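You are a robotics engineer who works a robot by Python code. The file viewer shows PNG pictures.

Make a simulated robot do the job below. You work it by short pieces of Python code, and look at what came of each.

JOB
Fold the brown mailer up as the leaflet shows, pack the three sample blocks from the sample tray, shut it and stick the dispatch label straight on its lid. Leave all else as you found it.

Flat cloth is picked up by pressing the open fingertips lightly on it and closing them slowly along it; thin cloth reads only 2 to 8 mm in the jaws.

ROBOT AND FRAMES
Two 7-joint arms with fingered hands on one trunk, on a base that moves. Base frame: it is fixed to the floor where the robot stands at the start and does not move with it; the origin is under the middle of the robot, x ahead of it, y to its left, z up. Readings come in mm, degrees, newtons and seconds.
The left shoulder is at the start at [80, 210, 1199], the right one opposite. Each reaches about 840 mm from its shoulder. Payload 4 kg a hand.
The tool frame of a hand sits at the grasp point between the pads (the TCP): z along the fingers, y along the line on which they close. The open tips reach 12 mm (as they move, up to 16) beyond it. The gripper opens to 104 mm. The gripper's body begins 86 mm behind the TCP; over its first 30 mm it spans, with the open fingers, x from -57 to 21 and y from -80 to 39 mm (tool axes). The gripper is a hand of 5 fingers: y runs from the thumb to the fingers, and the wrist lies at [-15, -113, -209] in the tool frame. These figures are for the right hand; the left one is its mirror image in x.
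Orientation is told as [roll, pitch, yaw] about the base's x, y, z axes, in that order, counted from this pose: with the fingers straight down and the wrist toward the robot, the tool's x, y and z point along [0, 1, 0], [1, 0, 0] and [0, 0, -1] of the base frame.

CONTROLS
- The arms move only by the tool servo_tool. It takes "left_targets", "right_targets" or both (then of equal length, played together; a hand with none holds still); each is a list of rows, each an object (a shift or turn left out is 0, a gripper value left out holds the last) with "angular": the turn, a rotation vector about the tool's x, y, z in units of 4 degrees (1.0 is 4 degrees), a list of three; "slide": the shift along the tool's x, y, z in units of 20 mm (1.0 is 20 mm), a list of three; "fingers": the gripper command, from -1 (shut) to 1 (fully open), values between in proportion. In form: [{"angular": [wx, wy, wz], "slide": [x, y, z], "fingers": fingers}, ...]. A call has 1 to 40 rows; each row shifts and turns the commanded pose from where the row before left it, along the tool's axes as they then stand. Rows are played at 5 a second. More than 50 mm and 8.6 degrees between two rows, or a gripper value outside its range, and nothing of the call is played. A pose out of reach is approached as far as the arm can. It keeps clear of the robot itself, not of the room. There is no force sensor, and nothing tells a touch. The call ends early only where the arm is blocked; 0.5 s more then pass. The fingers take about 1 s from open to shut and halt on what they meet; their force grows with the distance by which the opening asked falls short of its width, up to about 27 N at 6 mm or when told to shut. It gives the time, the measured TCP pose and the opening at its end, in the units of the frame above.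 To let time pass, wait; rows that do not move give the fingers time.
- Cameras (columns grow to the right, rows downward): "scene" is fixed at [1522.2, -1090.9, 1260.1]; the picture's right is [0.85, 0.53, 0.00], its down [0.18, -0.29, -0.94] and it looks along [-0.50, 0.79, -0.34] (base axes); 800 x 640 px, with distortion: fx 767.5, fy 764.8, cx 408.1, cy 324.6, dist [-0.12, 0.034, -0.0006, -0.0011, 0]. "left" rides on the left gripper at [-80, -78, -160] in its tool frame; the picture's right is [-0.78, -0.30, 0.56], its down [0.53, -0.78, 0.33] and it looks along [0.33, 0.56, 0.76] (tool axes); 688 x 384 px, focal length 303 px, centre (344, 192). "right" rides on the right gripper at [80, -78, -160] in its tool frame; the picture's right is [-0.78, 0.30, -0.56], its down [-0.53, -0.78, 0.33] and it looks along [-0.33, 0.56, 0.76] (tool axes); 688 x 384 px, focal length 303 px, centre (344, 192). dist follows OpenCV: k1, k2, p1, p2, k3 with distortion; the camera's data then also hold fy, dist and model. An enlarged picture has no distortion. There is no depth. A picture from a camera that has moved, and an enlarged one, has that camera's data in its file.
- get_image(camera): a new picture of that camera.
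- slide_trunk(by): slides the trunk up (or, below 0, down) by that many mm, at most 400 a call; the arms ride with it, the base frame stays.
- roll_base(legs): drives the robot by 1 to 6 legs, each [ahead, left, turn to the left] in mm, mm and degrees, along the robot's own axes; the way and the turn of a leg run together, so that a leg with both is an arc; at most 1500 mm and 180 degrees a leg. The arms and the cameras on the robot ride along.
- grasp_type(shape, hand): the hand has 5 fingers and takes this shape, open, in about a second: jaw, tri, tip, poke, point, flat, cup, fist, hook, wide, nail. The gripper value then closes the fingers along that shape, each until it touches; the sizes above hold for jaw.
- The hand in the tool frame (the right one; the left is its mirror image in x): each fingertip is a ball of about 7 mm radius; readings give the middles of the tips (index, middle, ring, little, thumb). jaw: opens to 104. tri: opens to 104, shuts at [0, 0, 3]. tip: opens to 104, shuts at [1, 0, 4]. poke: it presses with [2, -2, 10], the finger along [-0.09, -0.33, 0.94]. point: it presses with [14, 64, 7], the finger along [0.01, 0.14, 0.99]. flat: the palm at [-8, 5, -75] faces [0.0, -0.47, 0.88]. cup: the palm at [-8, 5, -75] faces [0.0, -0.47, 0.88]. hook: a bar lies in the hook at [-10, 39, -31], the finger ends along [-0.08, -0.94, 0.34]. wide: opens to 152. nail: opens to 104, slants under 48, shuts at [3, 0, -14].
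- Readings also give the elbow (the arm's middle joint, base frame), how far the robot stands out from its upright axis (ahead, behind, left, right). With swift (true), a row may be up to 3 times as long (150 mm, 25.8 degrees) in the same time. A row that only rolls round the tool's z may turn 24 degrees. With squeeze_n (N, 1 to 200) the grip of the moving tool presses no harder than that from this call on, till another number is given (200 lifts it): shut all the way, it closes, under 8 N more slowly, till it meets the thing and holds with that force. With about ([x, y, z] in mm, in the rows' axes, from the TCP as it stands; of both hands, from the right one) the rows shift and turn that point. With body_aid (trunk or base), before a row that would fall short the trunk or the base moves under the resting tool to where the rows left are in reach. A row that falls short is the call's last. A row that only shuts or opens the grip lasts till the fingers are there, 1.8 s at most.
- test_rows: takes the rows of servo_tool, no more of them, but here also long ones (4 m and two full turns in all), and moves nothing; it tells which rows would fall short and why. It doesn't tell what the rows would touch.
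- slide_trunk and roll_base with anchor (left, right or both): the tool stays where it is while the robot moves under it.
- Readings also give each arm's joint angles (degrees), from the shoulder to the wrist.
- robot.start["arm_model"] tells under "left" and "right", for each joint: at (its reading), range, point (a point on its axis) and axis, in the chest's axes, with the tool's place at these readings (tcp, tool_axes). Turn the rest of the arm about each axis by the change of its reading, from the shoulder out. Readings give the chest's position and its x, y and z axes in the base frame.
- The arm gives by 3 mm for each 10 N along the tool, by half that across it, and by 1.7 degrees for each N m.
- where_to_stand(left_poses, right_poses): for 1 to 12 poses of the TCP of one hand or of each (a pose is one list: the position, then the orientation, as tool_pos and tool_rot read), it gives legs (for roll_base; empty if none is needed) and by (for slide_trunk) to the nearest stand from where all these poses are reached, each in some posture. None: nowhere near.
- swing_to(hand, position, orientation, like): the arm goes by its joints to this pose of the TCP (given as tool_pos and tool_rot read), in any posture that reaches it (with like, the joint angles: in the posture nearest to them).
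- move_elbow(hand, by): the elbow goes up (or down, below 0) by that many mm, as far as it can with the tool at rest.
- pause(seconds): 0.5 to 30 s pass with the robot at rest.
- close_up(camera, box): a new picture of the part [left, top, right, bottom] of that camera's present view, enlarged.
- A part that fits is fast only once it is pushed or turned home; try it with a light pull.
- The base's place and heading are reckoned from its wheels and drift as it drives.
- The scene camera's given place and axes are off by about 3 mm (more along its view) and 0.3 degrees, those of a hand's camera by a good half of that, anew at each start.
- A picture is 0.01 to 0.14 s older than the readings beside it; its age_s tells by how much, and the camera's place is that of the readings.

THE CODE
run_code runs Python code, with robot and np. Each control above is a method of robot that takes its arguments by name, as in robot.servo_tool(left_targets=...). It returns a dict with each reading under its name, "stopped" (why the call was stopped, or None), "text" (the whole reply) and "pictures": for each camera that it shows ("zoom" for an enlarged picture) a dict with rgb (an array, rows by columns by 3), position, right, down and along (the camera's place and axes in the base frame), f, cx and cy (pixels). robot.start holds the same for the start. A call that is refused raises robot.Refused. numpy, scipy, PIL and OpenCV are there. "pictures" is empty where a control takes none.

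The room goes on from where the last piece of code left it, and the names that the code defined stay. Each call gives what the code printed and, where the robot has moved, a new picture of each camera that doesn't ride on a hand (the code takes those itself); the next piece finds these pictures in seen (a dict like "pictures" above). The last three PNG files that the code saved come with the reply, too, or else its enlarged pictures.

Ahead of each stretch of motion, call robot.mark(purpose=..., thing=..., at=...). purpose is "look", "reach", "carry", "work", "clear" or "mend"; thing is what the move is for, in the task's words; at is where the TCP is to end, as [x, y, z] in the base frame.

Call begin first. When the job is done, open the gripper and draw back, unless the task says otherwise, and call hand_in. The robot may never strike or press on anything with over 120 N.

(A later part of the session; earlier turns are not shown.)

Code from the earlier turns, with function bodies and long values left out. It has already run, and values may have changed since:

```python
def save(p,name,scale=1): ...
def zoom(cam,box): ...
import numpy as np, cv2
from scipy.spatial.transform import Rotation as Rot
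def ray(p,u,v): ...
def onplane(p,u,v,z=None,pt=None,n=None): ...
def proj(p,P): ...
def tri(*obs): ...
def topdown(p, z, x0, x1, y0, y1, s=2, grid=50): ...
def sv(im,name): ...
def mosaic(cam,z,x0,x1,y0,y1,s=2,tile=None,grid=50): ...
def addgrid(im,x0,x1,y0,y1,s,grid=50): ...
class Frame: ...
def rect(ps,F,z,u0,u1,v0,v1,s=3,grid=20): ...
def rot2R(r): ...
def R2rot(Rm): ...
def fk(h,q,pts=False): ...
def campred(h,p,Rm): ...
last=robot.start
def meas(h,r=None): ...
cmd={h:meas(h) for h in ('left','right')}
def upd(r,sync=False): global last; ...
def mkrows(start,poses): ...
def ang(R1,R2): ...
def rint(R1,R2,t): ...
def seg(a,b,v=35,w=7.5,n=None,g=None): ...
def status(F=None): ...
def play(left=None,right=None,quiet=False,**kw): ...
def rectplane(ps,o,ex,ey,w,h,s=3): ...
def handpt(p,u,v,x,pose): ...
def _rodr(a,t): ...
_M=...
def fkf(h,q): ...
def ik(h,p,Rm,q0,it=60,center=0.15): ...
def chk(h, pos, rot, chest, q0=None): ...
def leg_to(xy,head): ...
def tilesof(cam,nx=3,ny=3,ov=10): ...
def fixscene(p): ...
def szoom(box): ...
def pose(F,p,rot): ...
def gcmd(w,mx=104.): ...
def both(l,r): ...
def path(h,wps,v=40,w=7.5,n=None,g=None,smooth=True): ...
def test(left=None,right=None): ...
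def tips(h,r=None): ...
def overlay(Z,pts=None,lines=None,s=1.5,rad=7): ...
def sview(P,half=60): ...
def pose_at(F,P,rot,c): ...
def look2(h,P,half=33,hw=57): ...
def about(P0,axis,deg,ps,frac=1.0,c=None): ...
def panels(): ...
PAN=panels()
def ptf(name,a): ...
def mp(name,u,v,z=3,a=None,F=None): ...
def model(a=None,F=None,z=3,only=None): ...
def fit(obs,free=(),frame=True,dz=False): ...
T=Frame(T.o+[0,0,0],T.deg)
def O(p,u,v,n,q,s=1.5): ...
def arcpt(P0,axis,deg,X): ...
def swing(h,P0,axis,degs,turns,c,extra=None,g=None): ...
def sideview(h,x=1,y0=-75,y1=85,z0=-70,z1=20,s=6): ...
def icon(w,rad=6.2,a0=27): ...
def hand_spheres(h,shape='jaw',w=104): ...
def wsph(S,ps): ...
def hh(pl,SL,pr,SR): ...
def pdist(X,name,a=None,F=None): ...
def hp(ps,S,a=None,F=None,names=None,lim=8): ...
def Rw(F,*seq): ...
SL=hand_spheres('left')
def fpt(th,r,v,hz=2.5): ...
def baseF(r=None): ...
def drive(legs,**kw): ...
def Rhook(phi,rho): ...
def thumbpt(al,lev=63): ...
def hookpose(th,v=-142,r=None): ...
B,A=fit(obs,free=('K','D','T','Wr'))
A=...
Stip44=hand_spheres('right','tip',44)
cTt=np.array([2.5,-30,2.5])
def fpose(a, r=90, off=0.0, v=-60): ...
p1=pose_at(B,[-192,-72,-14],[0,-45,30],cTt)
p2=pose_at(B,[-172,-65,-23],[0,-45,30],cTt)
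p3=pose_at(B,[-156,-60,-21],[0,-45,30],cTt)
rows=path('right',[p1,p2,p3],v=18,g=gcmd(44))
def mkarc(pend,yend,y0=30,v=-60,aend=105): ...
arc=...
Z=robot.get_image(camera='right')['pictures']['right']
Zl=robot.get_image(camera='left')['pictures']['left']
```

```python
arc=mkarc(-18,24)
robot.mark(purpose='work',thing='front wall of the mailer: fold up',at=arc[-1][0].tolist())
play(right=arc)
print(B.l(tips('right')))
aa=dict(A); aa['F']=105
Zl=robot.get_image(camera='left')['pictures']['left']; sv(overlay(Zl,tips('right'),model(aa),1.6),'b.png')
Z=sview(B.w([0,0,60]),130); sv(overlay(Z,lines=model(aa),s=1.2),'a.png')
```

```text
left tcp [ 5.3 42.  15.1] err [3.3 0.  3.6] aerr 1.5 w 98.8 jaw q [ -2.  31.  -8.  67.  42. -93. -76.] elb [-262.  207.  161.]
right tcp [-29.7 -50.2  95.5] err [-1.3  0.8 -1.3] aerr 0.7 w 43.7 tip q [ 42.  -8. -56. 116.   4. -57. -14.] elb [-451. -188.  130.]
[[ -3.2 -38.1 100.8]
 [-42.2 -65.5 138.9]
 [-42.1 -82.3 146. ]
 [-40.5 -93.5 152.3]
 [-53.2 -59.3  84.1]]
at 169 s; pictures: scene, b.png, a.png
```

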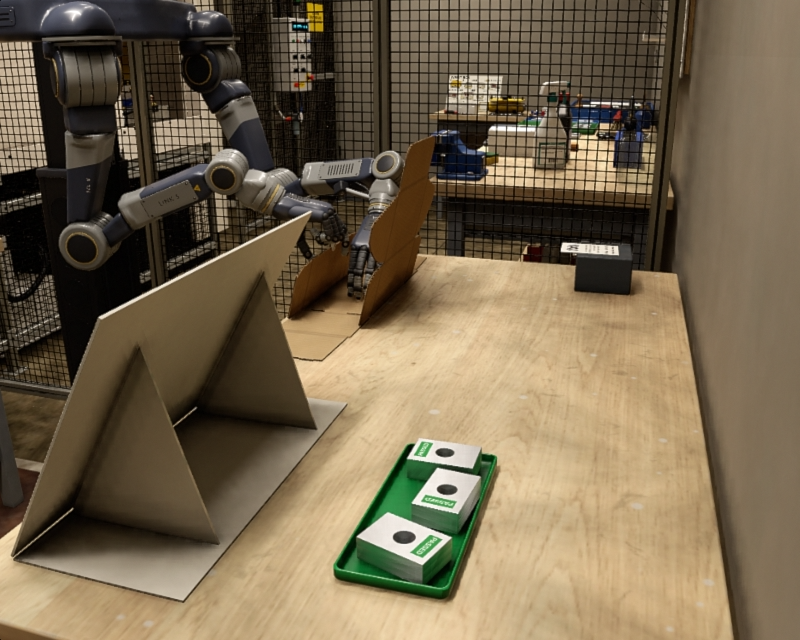

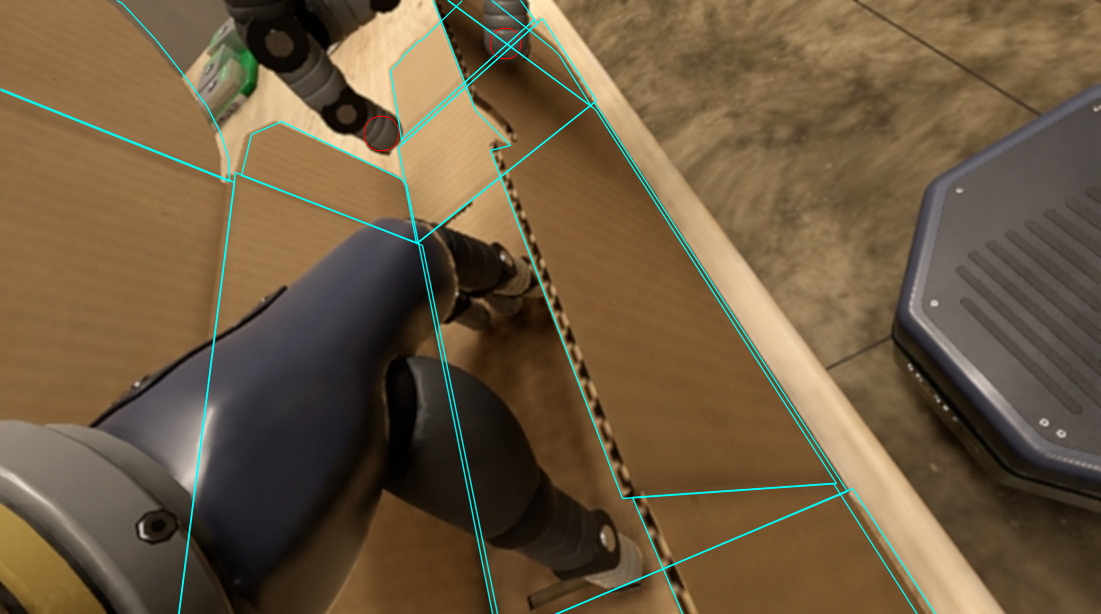

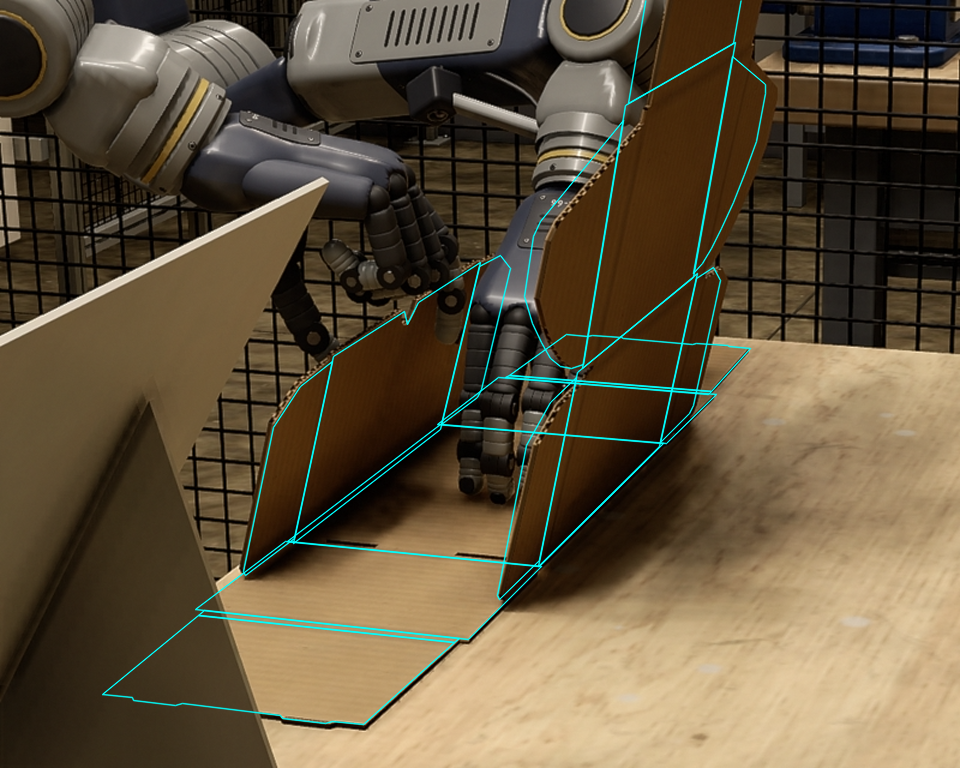

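```python
Stip0=hand_spheres('right','tip',0); cI=np.array([1,7,3.])
A['F']=77.
def leaf_clear(X,r):
    # distance of spheres to the leaflet board and foot (table frame)
    Q=T.l(X); out=[]
    a=np.array([-166,0.]); b=np.array([-10,268.])
    for q,rr in zip(np.atleast_2d(Q),np.atleast_1d(r)):
        p=q[[0,2]]; t=np.clip((p-a)@(b-a)/((b-a)@(b-a)),0,1); d=np.linalg.norm(p-a-t*(b-a))
        if p[0]>a[0]+(b[0]-a[0])*p[1]/268 and p[0]<35 and p[1]<268: d=0
        dv=max(0,q[1]+388); out.append(np.hypot(d,dv)-rr)
    return min(out)
def earpose(name,e,wall,z,w,rot,c=cI,rad=6.5,sgn=1):
    a=dict(A); a[name]=e; a[PAN[name][0]]=wall; su=-1 if name[1]=='F' else 1; sv_=-1 if name[2]=='r' else 1
    X=mp(name,su*(67+z),sv_*(104.5+w),-rad,a=a); Rm=B.R@rot2R(rot); return (X-Rm@c,Rm),a
# release of the front wall
def tp(P,rot): return pose_at(B,P,rot,cTt)
rel=[tp([-92,-62,84],[0,-20,25]),tp([-112,-80,104],[0,-24,25]),tp([-146,-128,100],[0,-33,25])]
for ps in rel: print(hp(ps,Stip44))
fe=[]
for e,wall,yaw in [(0,77,25),(10,85,28),(25,88,33),(45,87,41),(65,84,49),(85,81,57),(107,79,65)]:
    ps,a=earpose('EFr',e,wall,48,47,[0,-45,yaw]); fe.append(ps); print(e,B.l(ps[0]).round(),hp(ps,Stip0,a),round(leaf_clear(*wsph(Stip0,ps))))
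be=[]
for e,wall,yaw in [(0,78,76),(10,85,76),(25,88,76),(45,87,76),(65,84,76),(85,81,76),(107,79,76)]:
    ps,a=earpose('EKr',e,wall,42,np.interp(e,[0,45,107],[44,47,47]),[0,-50,yaw]); be.append(ps); print(e,B.l(ps[0]).round(),hp(ps,Stip0,a),round(leaf_clear(*wsph(Stip0,ps))))
```

```text
{'F': (-5.0, [0, -30, 2])}
{}
{}
0 [ -92. -155.   44.] {'EFr': (-7.9, [-9, 32, -29])} 254
10 [ -77. -156.   47.] {'EFr': (-3.6, [-9, 32, -29])} 242
25 [ -61. -155.   47.] {'EFr': (-1.2, [4, 20, -10])} 223
45 [ -47. -149.   48.] {'EFr': (-1.9, [4, 20, -10])} 194
65 [ -37. -138.   51.] {'EFr': (-2.6, [4, 20, -10])} 166
85 [ -32. -123.   53.] {'EFr': (-2.7, [4, 20, -10])} 144
107 [ -32. -105.   55.] {'EFr': (-2.0, [4, 20, -10])} 130
0 [  83. -155.   37.] {'EKr': (-7.5, [4, 20, -10])} 15
10 [  70. -157.   40.] {'EKr': (-8.0, [6, 27, -22])} 14
25 [  56. -156.   40.] {'EKr': (-7.8, [8, 34, -35])} 15
45 [  41. -150.   41.] {'EKr': (-3.5, [6, 27, -22])} 21
65 [  32. -138.   44.] {'EKr': (-2.4, [4, 20, -10])} 34
85 [  27. -123.   47.] {'EKr': (-0.7, [4, 20, -10])} 50
107 [  28. -105.   48.] {'EKr': (-0.0, [1, 7, 3])} 68
at 169 s; pictures: none, as the robot has not moved
```

```python
def pnormal(name,a):
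    Rm,t=ptf(name,a); return B.R@Rm[:,2]   # inner face's normal
def contact(ps,S,name,a,gap=0.,d=None):
    """back the hand off along d (default: the panel's outer normal) till its clearance is gap"""
    d=-pnormal(name,a) if d is None else d
    p=ps[0]+d*45
    for k in range(200):
        X,r_=wsph(S,(p,ps[1])); c=(pdist(X,name,a)-r_).min()
        if c<=gap+0.05 or (p-ps[0])@d<-12: break
        p=p-d*min(max(c-gap,0.05),3)
    return (p,ps[1])
def simq(h,rows,q0=None):
    q=np.array(q0 if q0 is not None else last[h+'_joint angles'],float); ch=np.array(last['chest position']); Rc=np.array(last['chest axes']).T; out=[]
    for r in rows:
        q,e,ea,P=ik(h,Rc.T@(r[0]-ch),Rc.T@r[1],q,it=25); out.append((q.copy(),e,ch+P@Rc.T))
    return out
fe=[]
for e,wall,yaw,gap in [(0,77,22,9),(0,78,22,0),(10,85,26,0),(25,88,32,0),(45,87,41,0),(65,84,49,0),(85,81,57,0),(108,79,64,0)]:
    ps,a=earpose('EFr',e,wall,48,45,[0,-42,yaw]); ps=contact(ps,Stip0,'EFr',a,gap); fe.append(ps); print(e,B.l(ps[0]).round(),hp(ps,Stip0,a))
be=[]
for e,wall,yaw,gap in [(0,78,72,7),(0,78,72,0),(10,85,72,0),(25,88,72,0),(45,87,72,0),(65,84,72,0),(85,81,72,0),(108,79,72,0)]:
    ps,a=earpose('EKr',e,wall,44,np.interp(e,[0,45,107],[44,46,47]),[0,-48,yaw]); ps=contact(ps,Stip0,'EKr',a,gap); be.append(ps); print(e,B.l(ps[0]).round(),hp(ps,Stip0,a,lim=15),round(leaf_clear(*wsph(Stip0,ps))))
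rel=[tp([-100,-62,83],[0,-20,25]),tp([-114,-80,105],[0,-24,25]),tp([-148,-128,100],[0,-33,24])]
r1=path('right',rel[:2],v=20); 
c0=cmd['right']; cmd['right']=r1[-1][:2]
r2=path('right',[rel[2],(fe[0][0]+B.R@[-14,0,14],fe[0][1]),fe[0]],v=28,g=-1); cmd['right']=c0
for r in r2: print(B.l(r[0]).round(),hp(r[:2],Stip44),hp(r[:2],Stip0))
r3=[f+(None,) for f in fe[1:]]
test(right=r1+r2+r3)
```

```text
0 [-113. -153.   39.] {}
0 [-102. -153.   42.] {'EFr': (0.0, [-9, 32, -29])}
10 [ -83. -155.   46.] {'EFr': (0.0, [-9, 32, -29])}
25 [ -64. -154.   47.] {'EFr': (0.0, [4, 20, -10])}
45 [ -50. -149.   48.] {'EFr': (-0.0, [4, 20, -10])}
65 [ -40. -140.   51.] {'EFr': (0.0, [4, 20, -10])}
85 [ -34. -126.   53.] {'EFr': (-0.0, [4, 20, -10])}
108 [ -33. -108.   55.] {'EFr': (-0.0, [4, 20, -10])}
0 [ 112. -155.   33.] {'EKr': (7.0, [10, 32, -57])} 20
0 [ 103. -155.   35.] {'EKr': (-0.0, [8, 34, -35])} 21
10 [  84. -159.   41.] {'EKr': (-0.0, [8, 34, -35])} 17
25 [  64. -159.   42.] {'EKr': (0.0, [8, 34, -35])} 17
45 [  45. -153.   43.] {'EKr': (0.0, [8, 34, -35])} 26
65 [  33. -141.   46.] {'EKr': (0.0, [4, 20, -10])} 41
85 [  28. -125.   49.] {'EKr': (-0.0, [4, 20, -10])} 59
108 [  28. -104.   50.] {'EKr': (0.0, [1, 7, 3])} 78
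[-104.  -92.  119.] {} {}
[-119. -113.  119.] {} {}
[-126. -128.  104.] {} {}
[-126. -139.   81.] {'EFr': (6.5, [1, 29, 3])} {}
[-126. -151.   58.] {} {}
[-113. -153.   39.] {'EFr': (3.1, [1, 29, 3])} {}
TEST every row is in reach
right fingertips at the last pose, as now bent (base frame): [[674.0, -33.0, 869.0], [673.0, -92.0, 885.0], [688.0, -103.0, 889.0], [698.0, -110.0, 893.0], [666.0, -76.0, 831.0]]
at 169 s; pictures: scene
```

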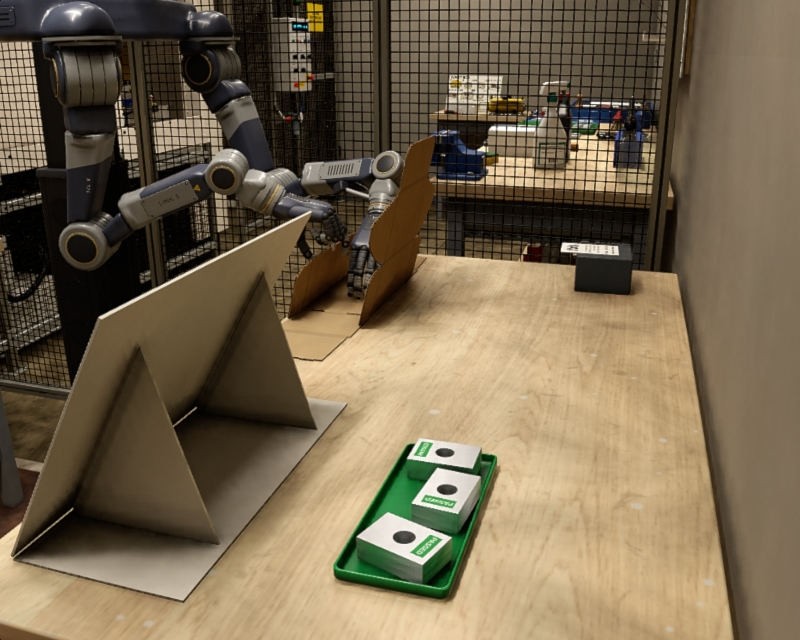

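```python
robot.mark(purpose='reach',thing='right front corner ear of the mailer',at=fe[0][0].tolist())
play(right=r1+r2)
Zl=robot.get_image(camera='left')['pictures']['left']; sv(overlay(Zl,tips('right'),model(),1.6),'b.png')
Z=sview(B.w([0,-40,60]),130); sv(overlay(Z,lines=model(),s=1.2),'a.png')
Zr=robot.get_image(camera='right')['pictures']['right']; sv(overlay(Zr,tips('right'),model(),1.6),'c.png')
```

```text
left tcp [ 6.  43.9 16.3] err [4.  1.9 4.8] aerr 1.7 w 96.6 jaw q [ -2.  31.  -8.  68.  42. -93. -76.] elb [-263.  210.  156.]
right tcp [-111.8 -153.5   37.1] err [ 0.7 -0.3 -2.1] aerr 0.8 w 8.8 tip q [  14.  -37.    4.  107.  100.  -40. -109.] elb [-593. -159.  202.]
at 172 s; pictures: scene, b.png, a.png, c.png
```

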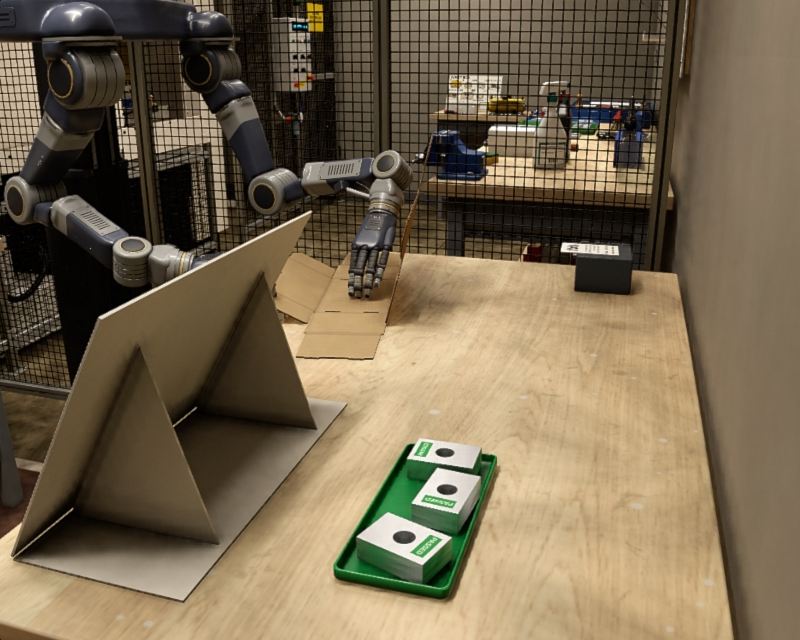

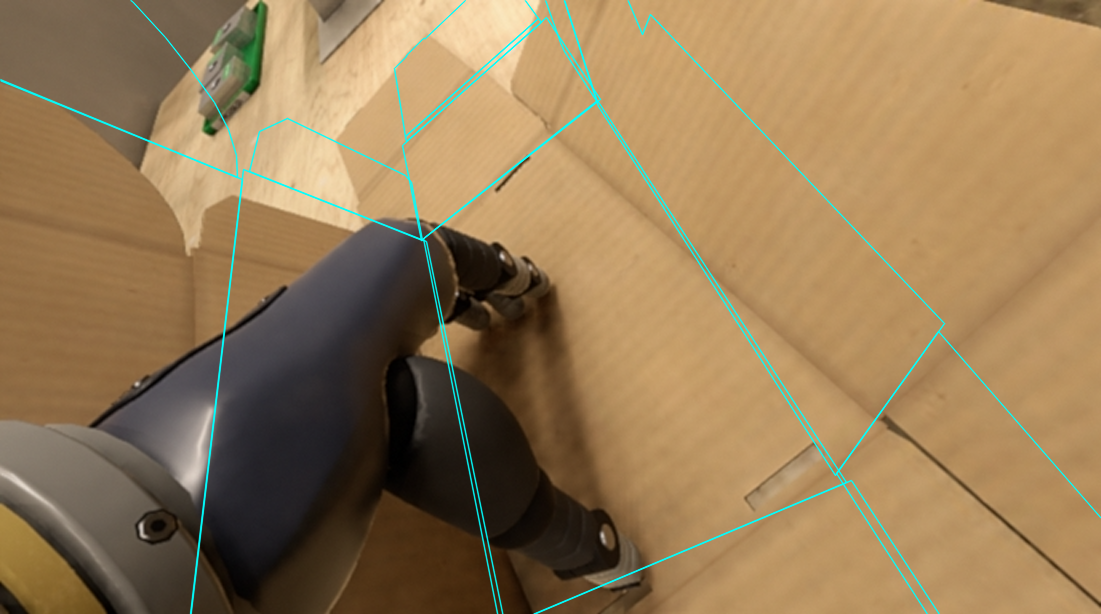

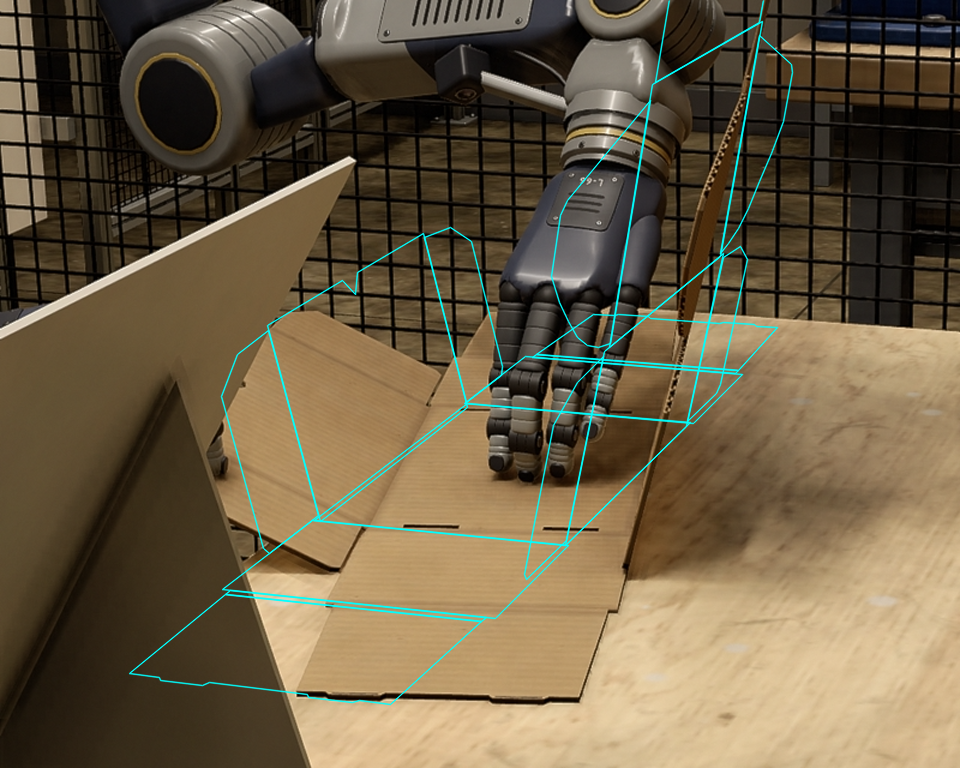

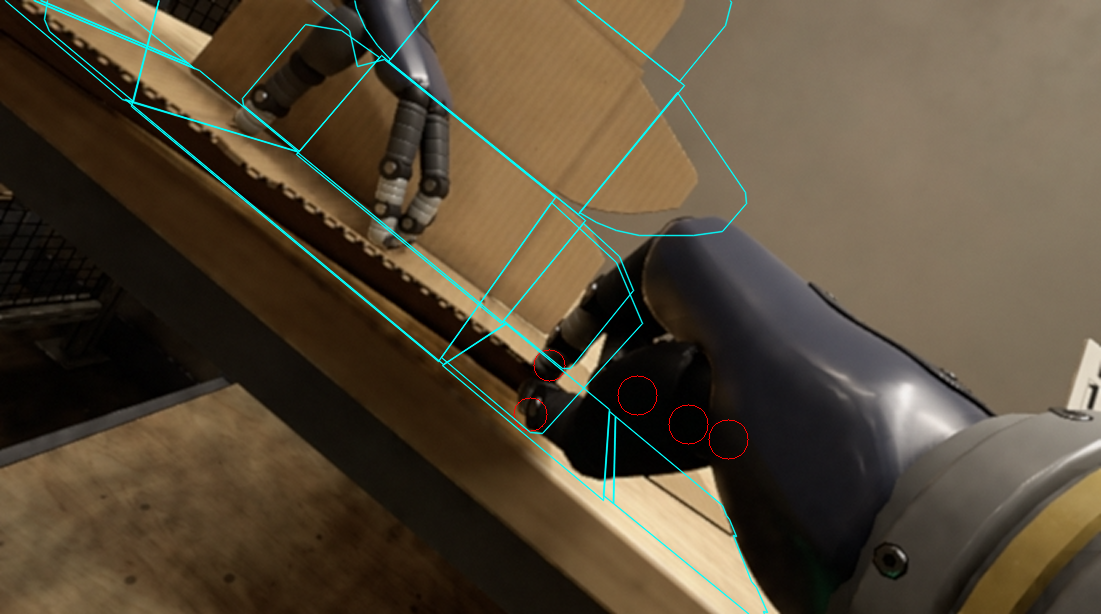

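```python
print(B.l(tips('right')), last['right_fingertips']); print(B.l(tips('left')))
Zs=sview(B.w([0,-60,40]),95); save(Zs,'a.png',1.5)
c=proj(Zr,tips('right')[[0,4]].mean(0))[0]; Zz=zoom('right',[c[0]-90,c[1]-60,c[0]+90,c[1]+45]); save(Zz,'b.png',1.5)
save(Zl,'c.png',1.5)
```

```text
[[ -96.8 -147.8   46.2]
 [-139.7 -174.3   69.7]
 [-142.3 -192.    73.5]
 [-143.2 -204.    78. ]
 [-114.2 -153.8   30.8]] [[-0.5, 18.0, 4.1], [-9.2, -2.9, -46.7], [-24.7, -7.1, -55.5], [-35.6, -8.0, -62.3], [0.7, -6.0, 3.1]]
[[ -0.5 -14.   15.1]
 [ 17.1 -10.8  13.3]
 [ 34.6 -16.1  16.4]
 [ 49.  -12.7  35.1]
 [  5.4 104.3  13.2]]
at 172 s; pictures: a.png, b.png, c.png
```

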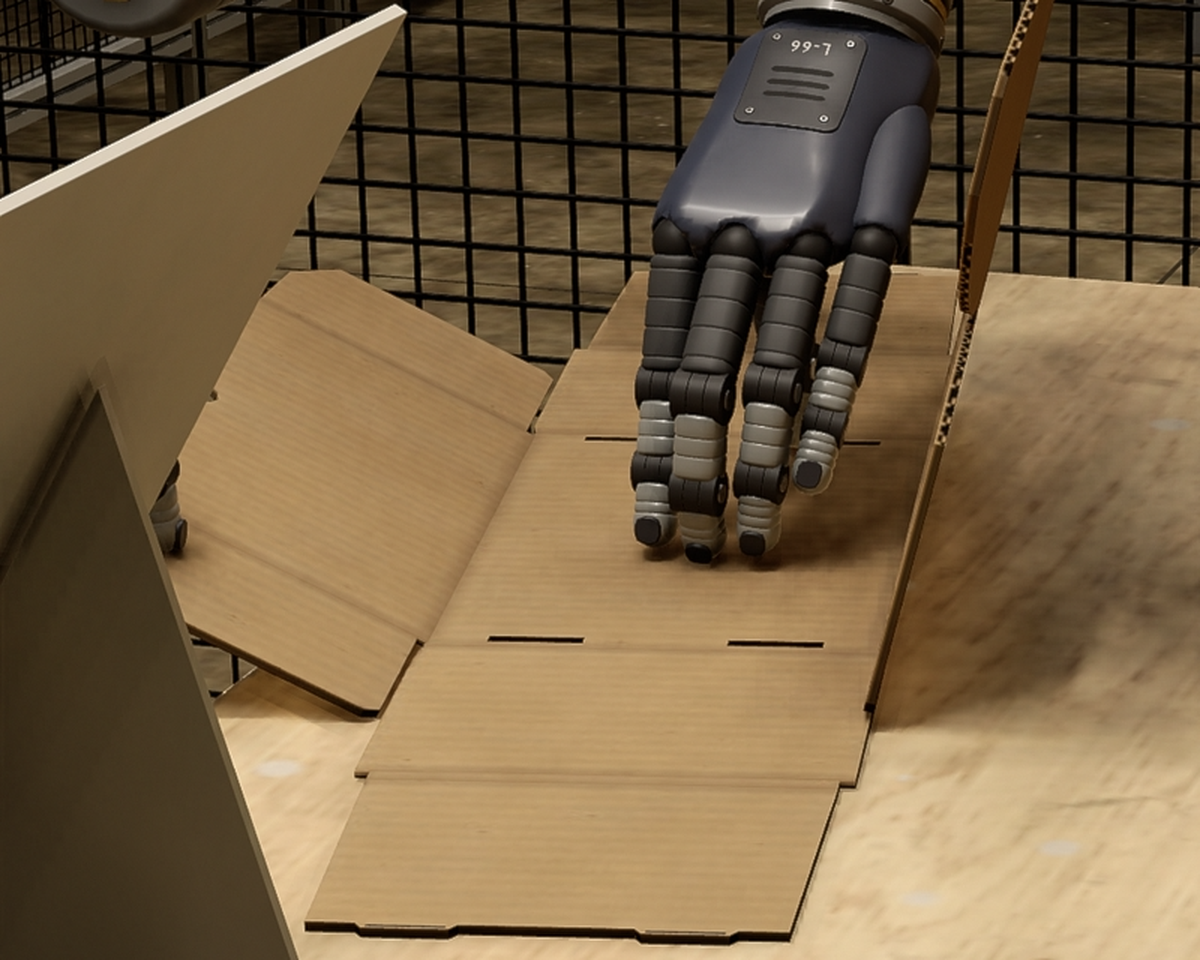

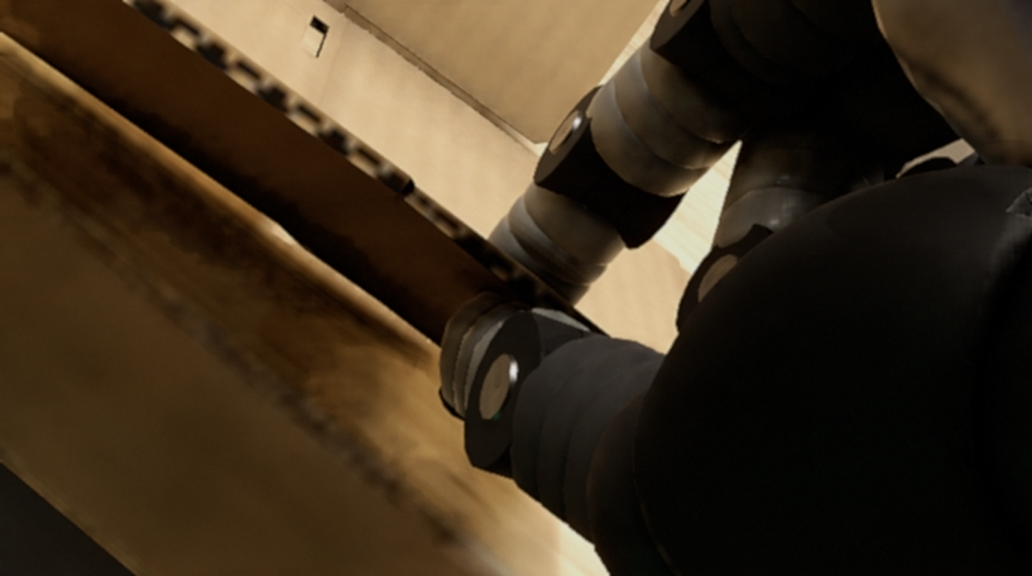

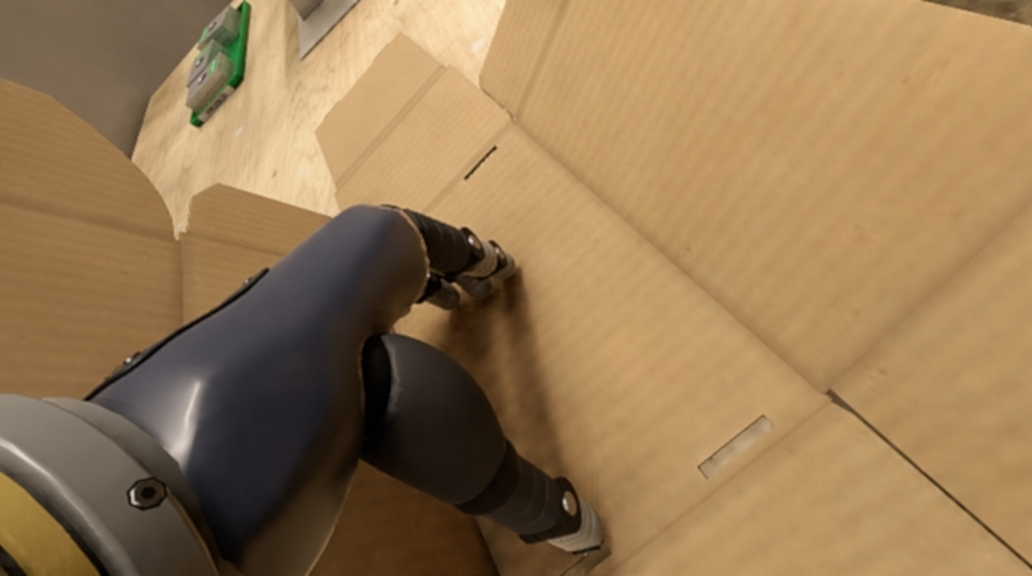

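```python
B_old=B
obs=[O(Zs,305,923,'Ir',(-61,-319.5,3)),O(Zs,790,935,'Ir',(61,-319.5,3)),O(Zs,356,773,'Sr',(-68.5,-211.5,3)),O(Zs,856,783,'Sr',(68.5,-211.5,3)),
O(Zs,489,637,'base',(-49,-101.5,3)),O(Zs,824,644,'base',(49,-101.5,3)),O(Zs,585,438,'base',(-49,101.5,3)),O(Zs,880,443,'base',(49,101.5,3)),
O(Zs,548,372,'EFl',(-74,167.5,3)),O(Zs,338,270,'EFl',(-151,167.5,3)),O(Zs,290,271,'EFl',(-165,142,3)),O(Zs,363,708,'EFr',(-74,-167.5,3)),
O(Zl,705,472,'base',(-21,101.5,3)),O(Zl,767,420,'base',(-49,101.5,3)),O(Zl,495,147,'base',(-49,-101.5,3)),O(Zl,465,179,'base',(-21,-101.5,3)),O(Zl,217,183,'EKr',(151,-167.5,3)),O(Zl,190,197,'EKr',(165,-142,3))]
Fn,an=fit(obs,free=('F','EFr','EFl','K'))
sv(overlay(Zs,lines=model(an,Fn),s=1.5),'a.png'); sv(overlay(Zl,None,model(an,Fn),1.5),'b.png')
Rm,t=ptf('EFr',an); print('tips in ear coords',(Fn.l(tips('right')[[0,4]])-t)@Rm); print('L tips',Fn.l(tips('left')))
```

```text
fit [-114.9   70.9    0. ] turn 12.85 {'F': np.float64(26.8), 'EFr': np.float64(-1.5), 'EFl': np.float64(1.3), 'K': np.float64(74.8)} res [0.1 0.6 0.8 1.  0.6 0.3 0.5 0.4 0.9 1.7 0.7 1.  2.3 1.7 2.2 1.7 3.7 3.8]
tips in ear coords [[-147.  -127.1   11.8]
 [-156.4 -129.4  -10.2]]
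L tips [[-10.  -18.8  15.1]
 [  7.9 -19.6  13.3]
 [ 23.7 -28.8  16.4]
 [ 38.6 -28.8  35.1]
 [ 22.6  95.1  13.2]]
at 172 s; pictures: a.png, b.png
```

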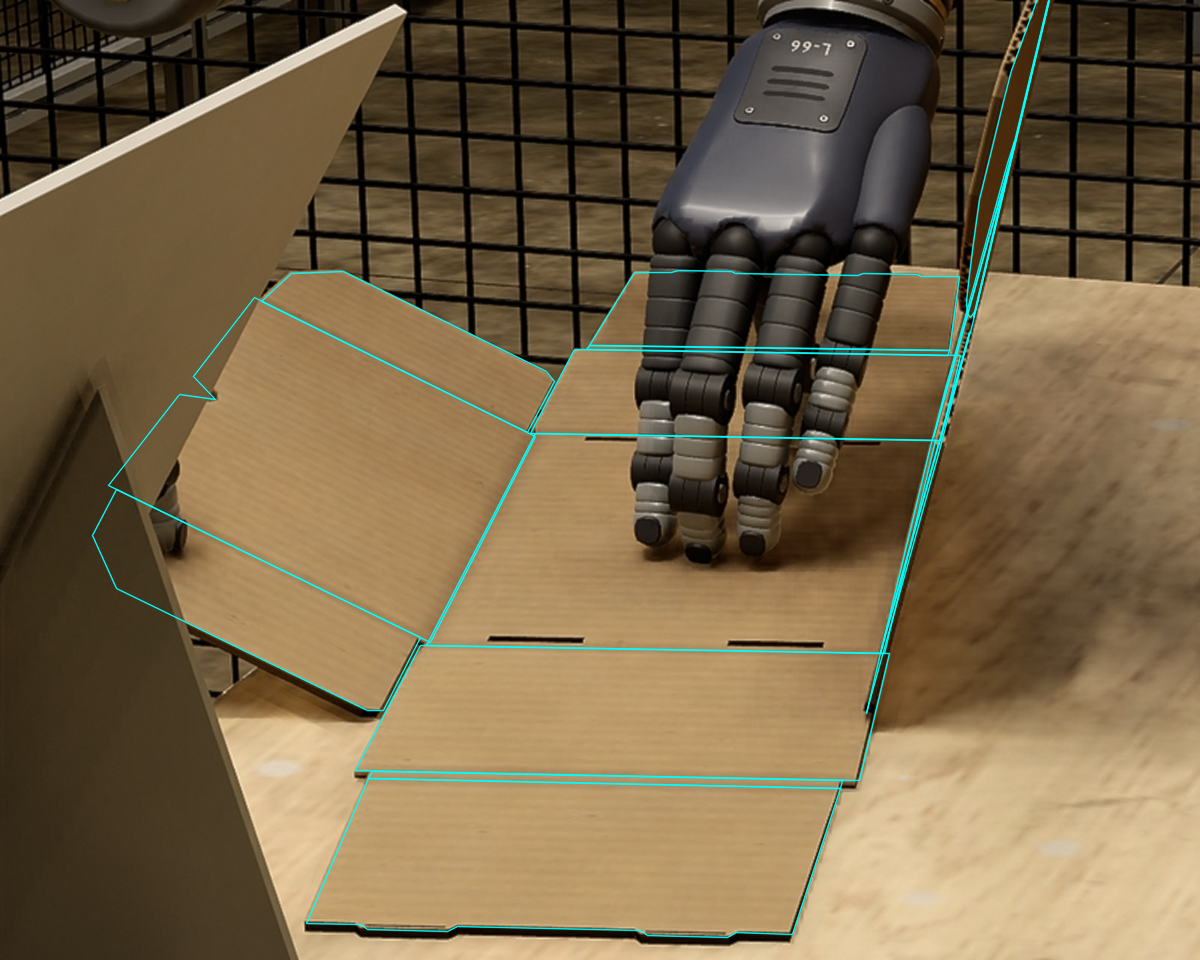

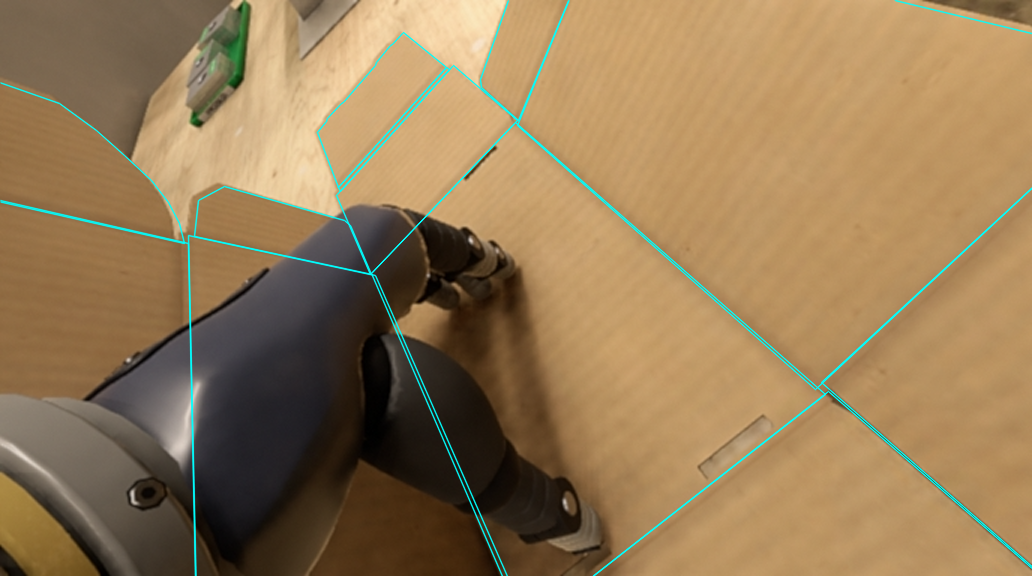

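```python
B=Fn; A.update({'F':an['F'],'K':76.,'EFr':0.,'EFl':0.})
p0,R0=cmd['right']; hinge=B.w([-67,0,1.5]); axv=B.R@np.array([0,1,0.]); piv=B_old.w([10,10,0]); zax=np.array([0,0,1.])
rows=[]
for k in range(1,9):
    f=k/8; X=arcpt(hinge,axv,18*f,p0); X=arcpt(piv,zax,-22*f,X)
    rows.append((X,Rot.from_rotvec(zax*np.radians(-16*f)).as_matrix()@R0,None))
print([T.l(r[0]).round() for r in rows])
r=robot.test_rows(right_targets=mkrows(cmd['right'],rows)); print(r['text'][:200])
if 'every row' in r['text']:
    robot.mark(purpose='mend',thing='mailer: turn it back square by its front wall',at=rows[-1][0].tolist())
    play(right=rows)
    Zs=sview(B.w([0,-60,40]),110); save(Zs,'a.png',1.5)
    Zl=robot.get_image(camera='left')['pictures']['left']; save(Zl,'b.png',1.5)
    Zr=robot.get_image(camera='right')['pictures']['right']; save(Zr,'c.png',1.5)
    print(last['right_fingertips'])
```

```text
[array([-239.,  -82.,   43.]), array([-245.,  -75.,   46.]), array([-250.,  -68.,   49.]), array([-255.,  -62.,   52.]), array([-259.,  -54.,   55.]), array([-263.,  -47.,   58.]), array([-267.,  -40.,   61.]), array([-270.,  -33.,   63.])]
right hand would fall short: row 8 (row 8: the arm would meet the robot's body; short by 9.0 mm and 2.0 degrees; another posture of the arm reaches the last pose; with body_aid the robot looks for a p
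at 172 s; pictures: scene
```

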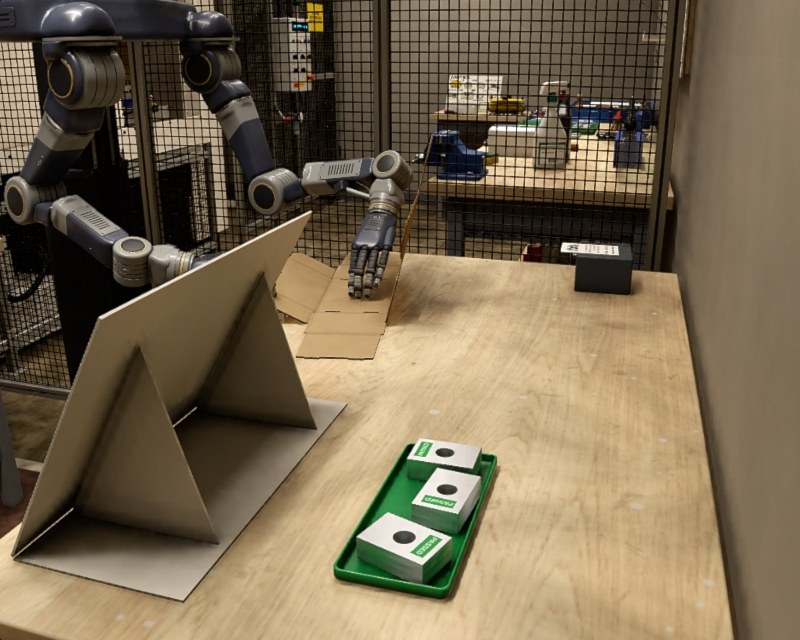

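```python
rows=[]
for k in range(1,9):
    f=k/8; X=arcpt(hinge,axv,18*f,p0); X=arcpt(piv,zax,-22*f,X)
    rows.append((X,Rot.from_rotvec(zax*np.radians(-6*f)).as_matrix()@R0,None))
r=robot.test_rows(right_targets=mkrows(cmd['right'],rows)); print(r['text'][:200])
if 'every row' in r['text']:
    robot.mark(purpose='mend',thing='mailer: turn it back square by its front wall',at=rows[-1][0].tolist())
    play(right=rows)
    Zs=sview(B.w([0,-60,40]),110); save(Zs,'a.png',1.5)
    Zl=robot.get_image(camera='left')['pictures']['left']; save(Zl,'b.png',1.5)
    Zr=robot.get_image(camera='right')['pictures']['right']; save(Zr,'c.png',1.5)
    print(last['right_fingertips'])
```

```text
every row is in reach
right fingertips at the last pose, as now bent (base frame): [[565.0, -74.0, 865.0], [531.0, -108.0, 894.0], [531.0, -126.0, 897.0], [534.0, -138.0, 901.0], [556.0, -80.0, 857.0]
left tcp [ 7.1 33.7 15. ] err [ 1.9 -1.5  3.5] aerr 1.7 w 98.6 jaw q [ -2.  31.  -8.  67.  42. -93. -76.] elb [-213.  256.  160.]
right tcp [-174.3  -65.9   58.5] err [-0.5  0.7 -4.7] aerr 0.6 w 8.9 tip q [  18.  -52.  -11.  114.  114.  -26. -132.] elb [-659.    4.  256.]
[[1.5, 11.1, 1.9], [-9.1, -2.1, -57.9], [-25.4, -3.3, -64.5], [-37.1, -5.0, -69.2], [0.7, -0.7, 1.2]]
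at 174 s; pictures: scene, a.png, b.png, c.png
```

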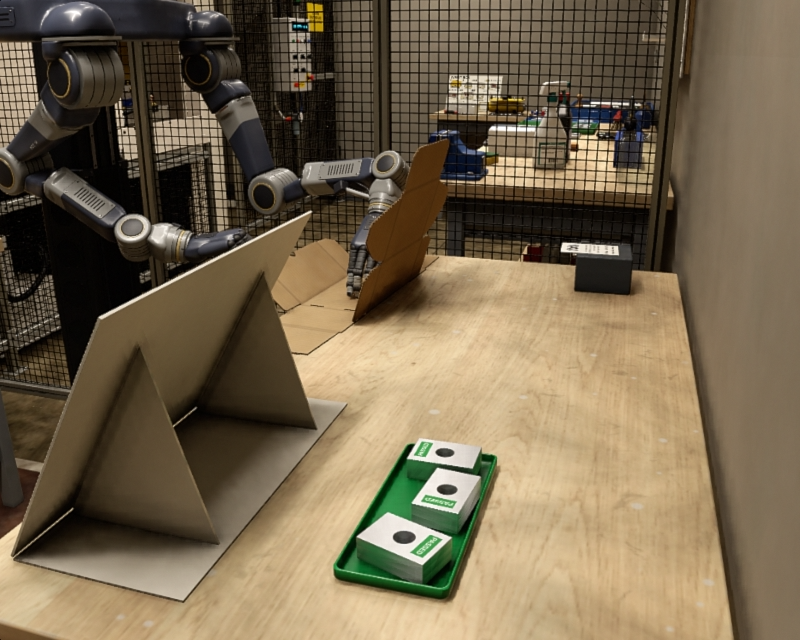

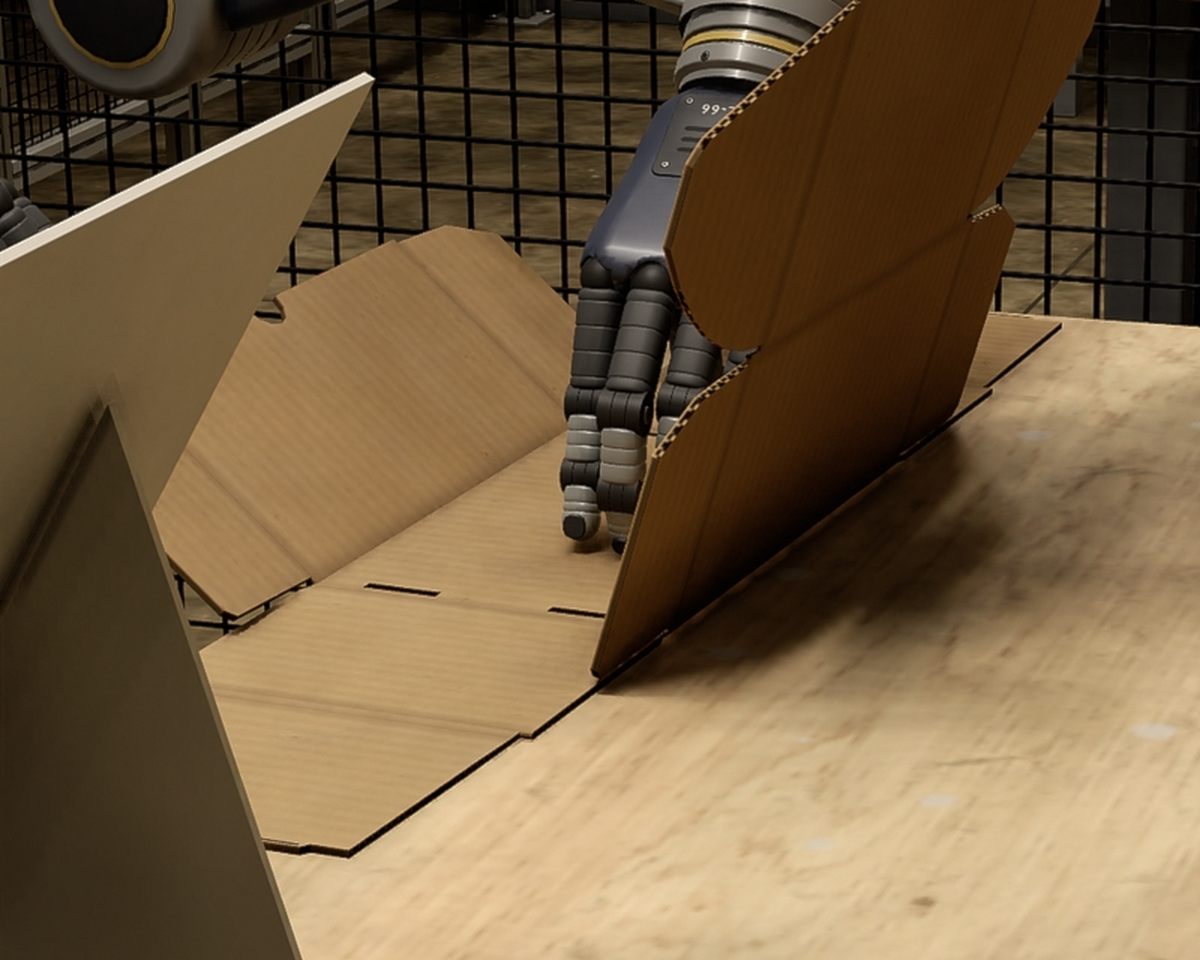

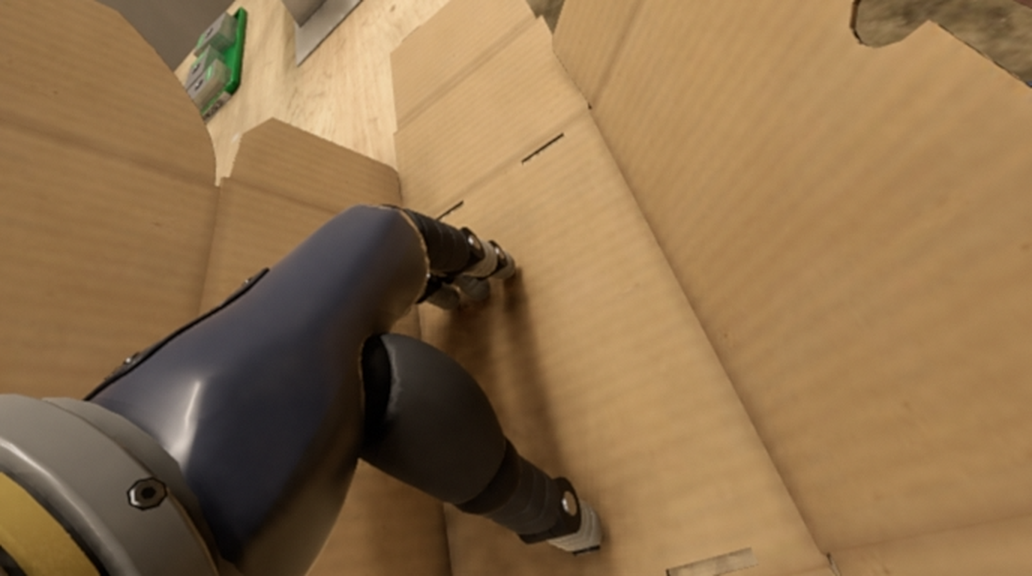

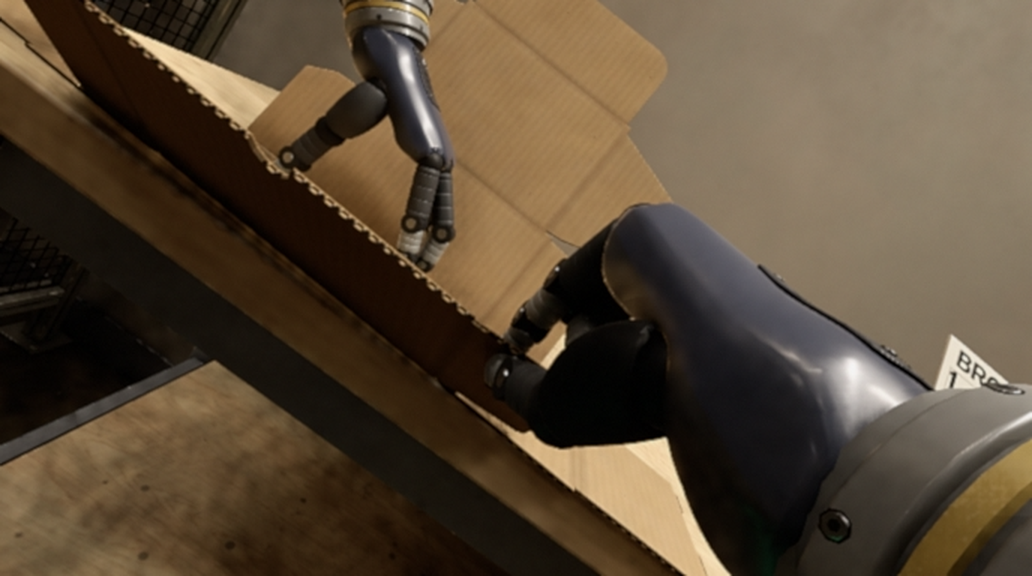

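```python
obs=[O(Zs,350,850,'Ir',(61,-319.5,3)),O(Zs,531,736,'Sr',(68.5,-211.5,3)),O(Zs,367,586,'base',(-49,-101.5,3)),O(Zs,438,593,'base',(-21,-101.5,3)),O(Zs,551,609,'base',(21,-101.5,3)),
O(Zs,1060,324,'Il',(61,319.5,3)),O(Zs,991,391,'Sl',(68.5,211.5,3)),O(Zs,447,226,'EFl',(-165,142,3)),O(Zs,495,235,'EFl',(-151,167.5,3)),O(Zs,224,611,'EFr',(-74,-167.5,3)),O(Zs,279,298,'F',(-170,10,3)),O(Zs,393,241,'F',(-170,104.5,3)),
O(Zl,563,134,'base',(-49,-101.5,3)),O(Zl,522,162,'base',(-21,-101.5,3)),O(Zl,462,202,'base',(21,-101.5,3)),O(Zl,751,557,'base',(-49,101.5,3)),O(Zl,928,21,'F',(-170,10,3)),O(Zl,272,117,'EKr',(151,-167.5,3))]
B=Frame(T.w([-120,64,0]),T.deg-7); A['F']=45.
Fn,an=fit(obs,free=('F','EFr','EFl','K'))
sv(overlay(Zs,lines=model(an,Fn),s=1.5),'a.png'); sv(overlay(Zr,tips('right'),model(an,Fn),1.5),'b.png')
Rm,t=ptf('EFr',an); print('tips in ear coords',(Fn.l(tips('right')[[0,4]])-t)@Rm); print('L tips',Fn.l(tips('left')))
c=proj(Zr,tips('right')[[0,4]].mean(0))[0]; Zz=zoom('right',[c[0]-60,c[1]-36,c[0]+60,c[1]+32]); save(Zz,'c.png',1.5)
```

```text
fit [-121.8   83.2    0. ] turn -5.15 {'F': np.float64(41.0), 'EFr': np.float64(6.2), 'EFl': np.float64(0.8), 'K': np.float64(72.5)} res [0.9 1.2 0.3 1.3 0.7 1.1 1.  0.7 1.9 0.8 1.7 0.2 1.5 1.3 2.3 2.5 1.6 2.8]
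tips in ear coords [[-155.3 -124.     6.3]
 [-156.6 -126.9   -5.1]]
L tips [[  2.1 -35.7  14. ]
 [ 18.8 -32.7  10.4]
 [ 37.2 -35.1  15. ]
 [ 51.5 -30.6  33.6]
 [ -0.9  82.7  11.8]]
at 174 s; pictures: a.png, b.png, c.png
```

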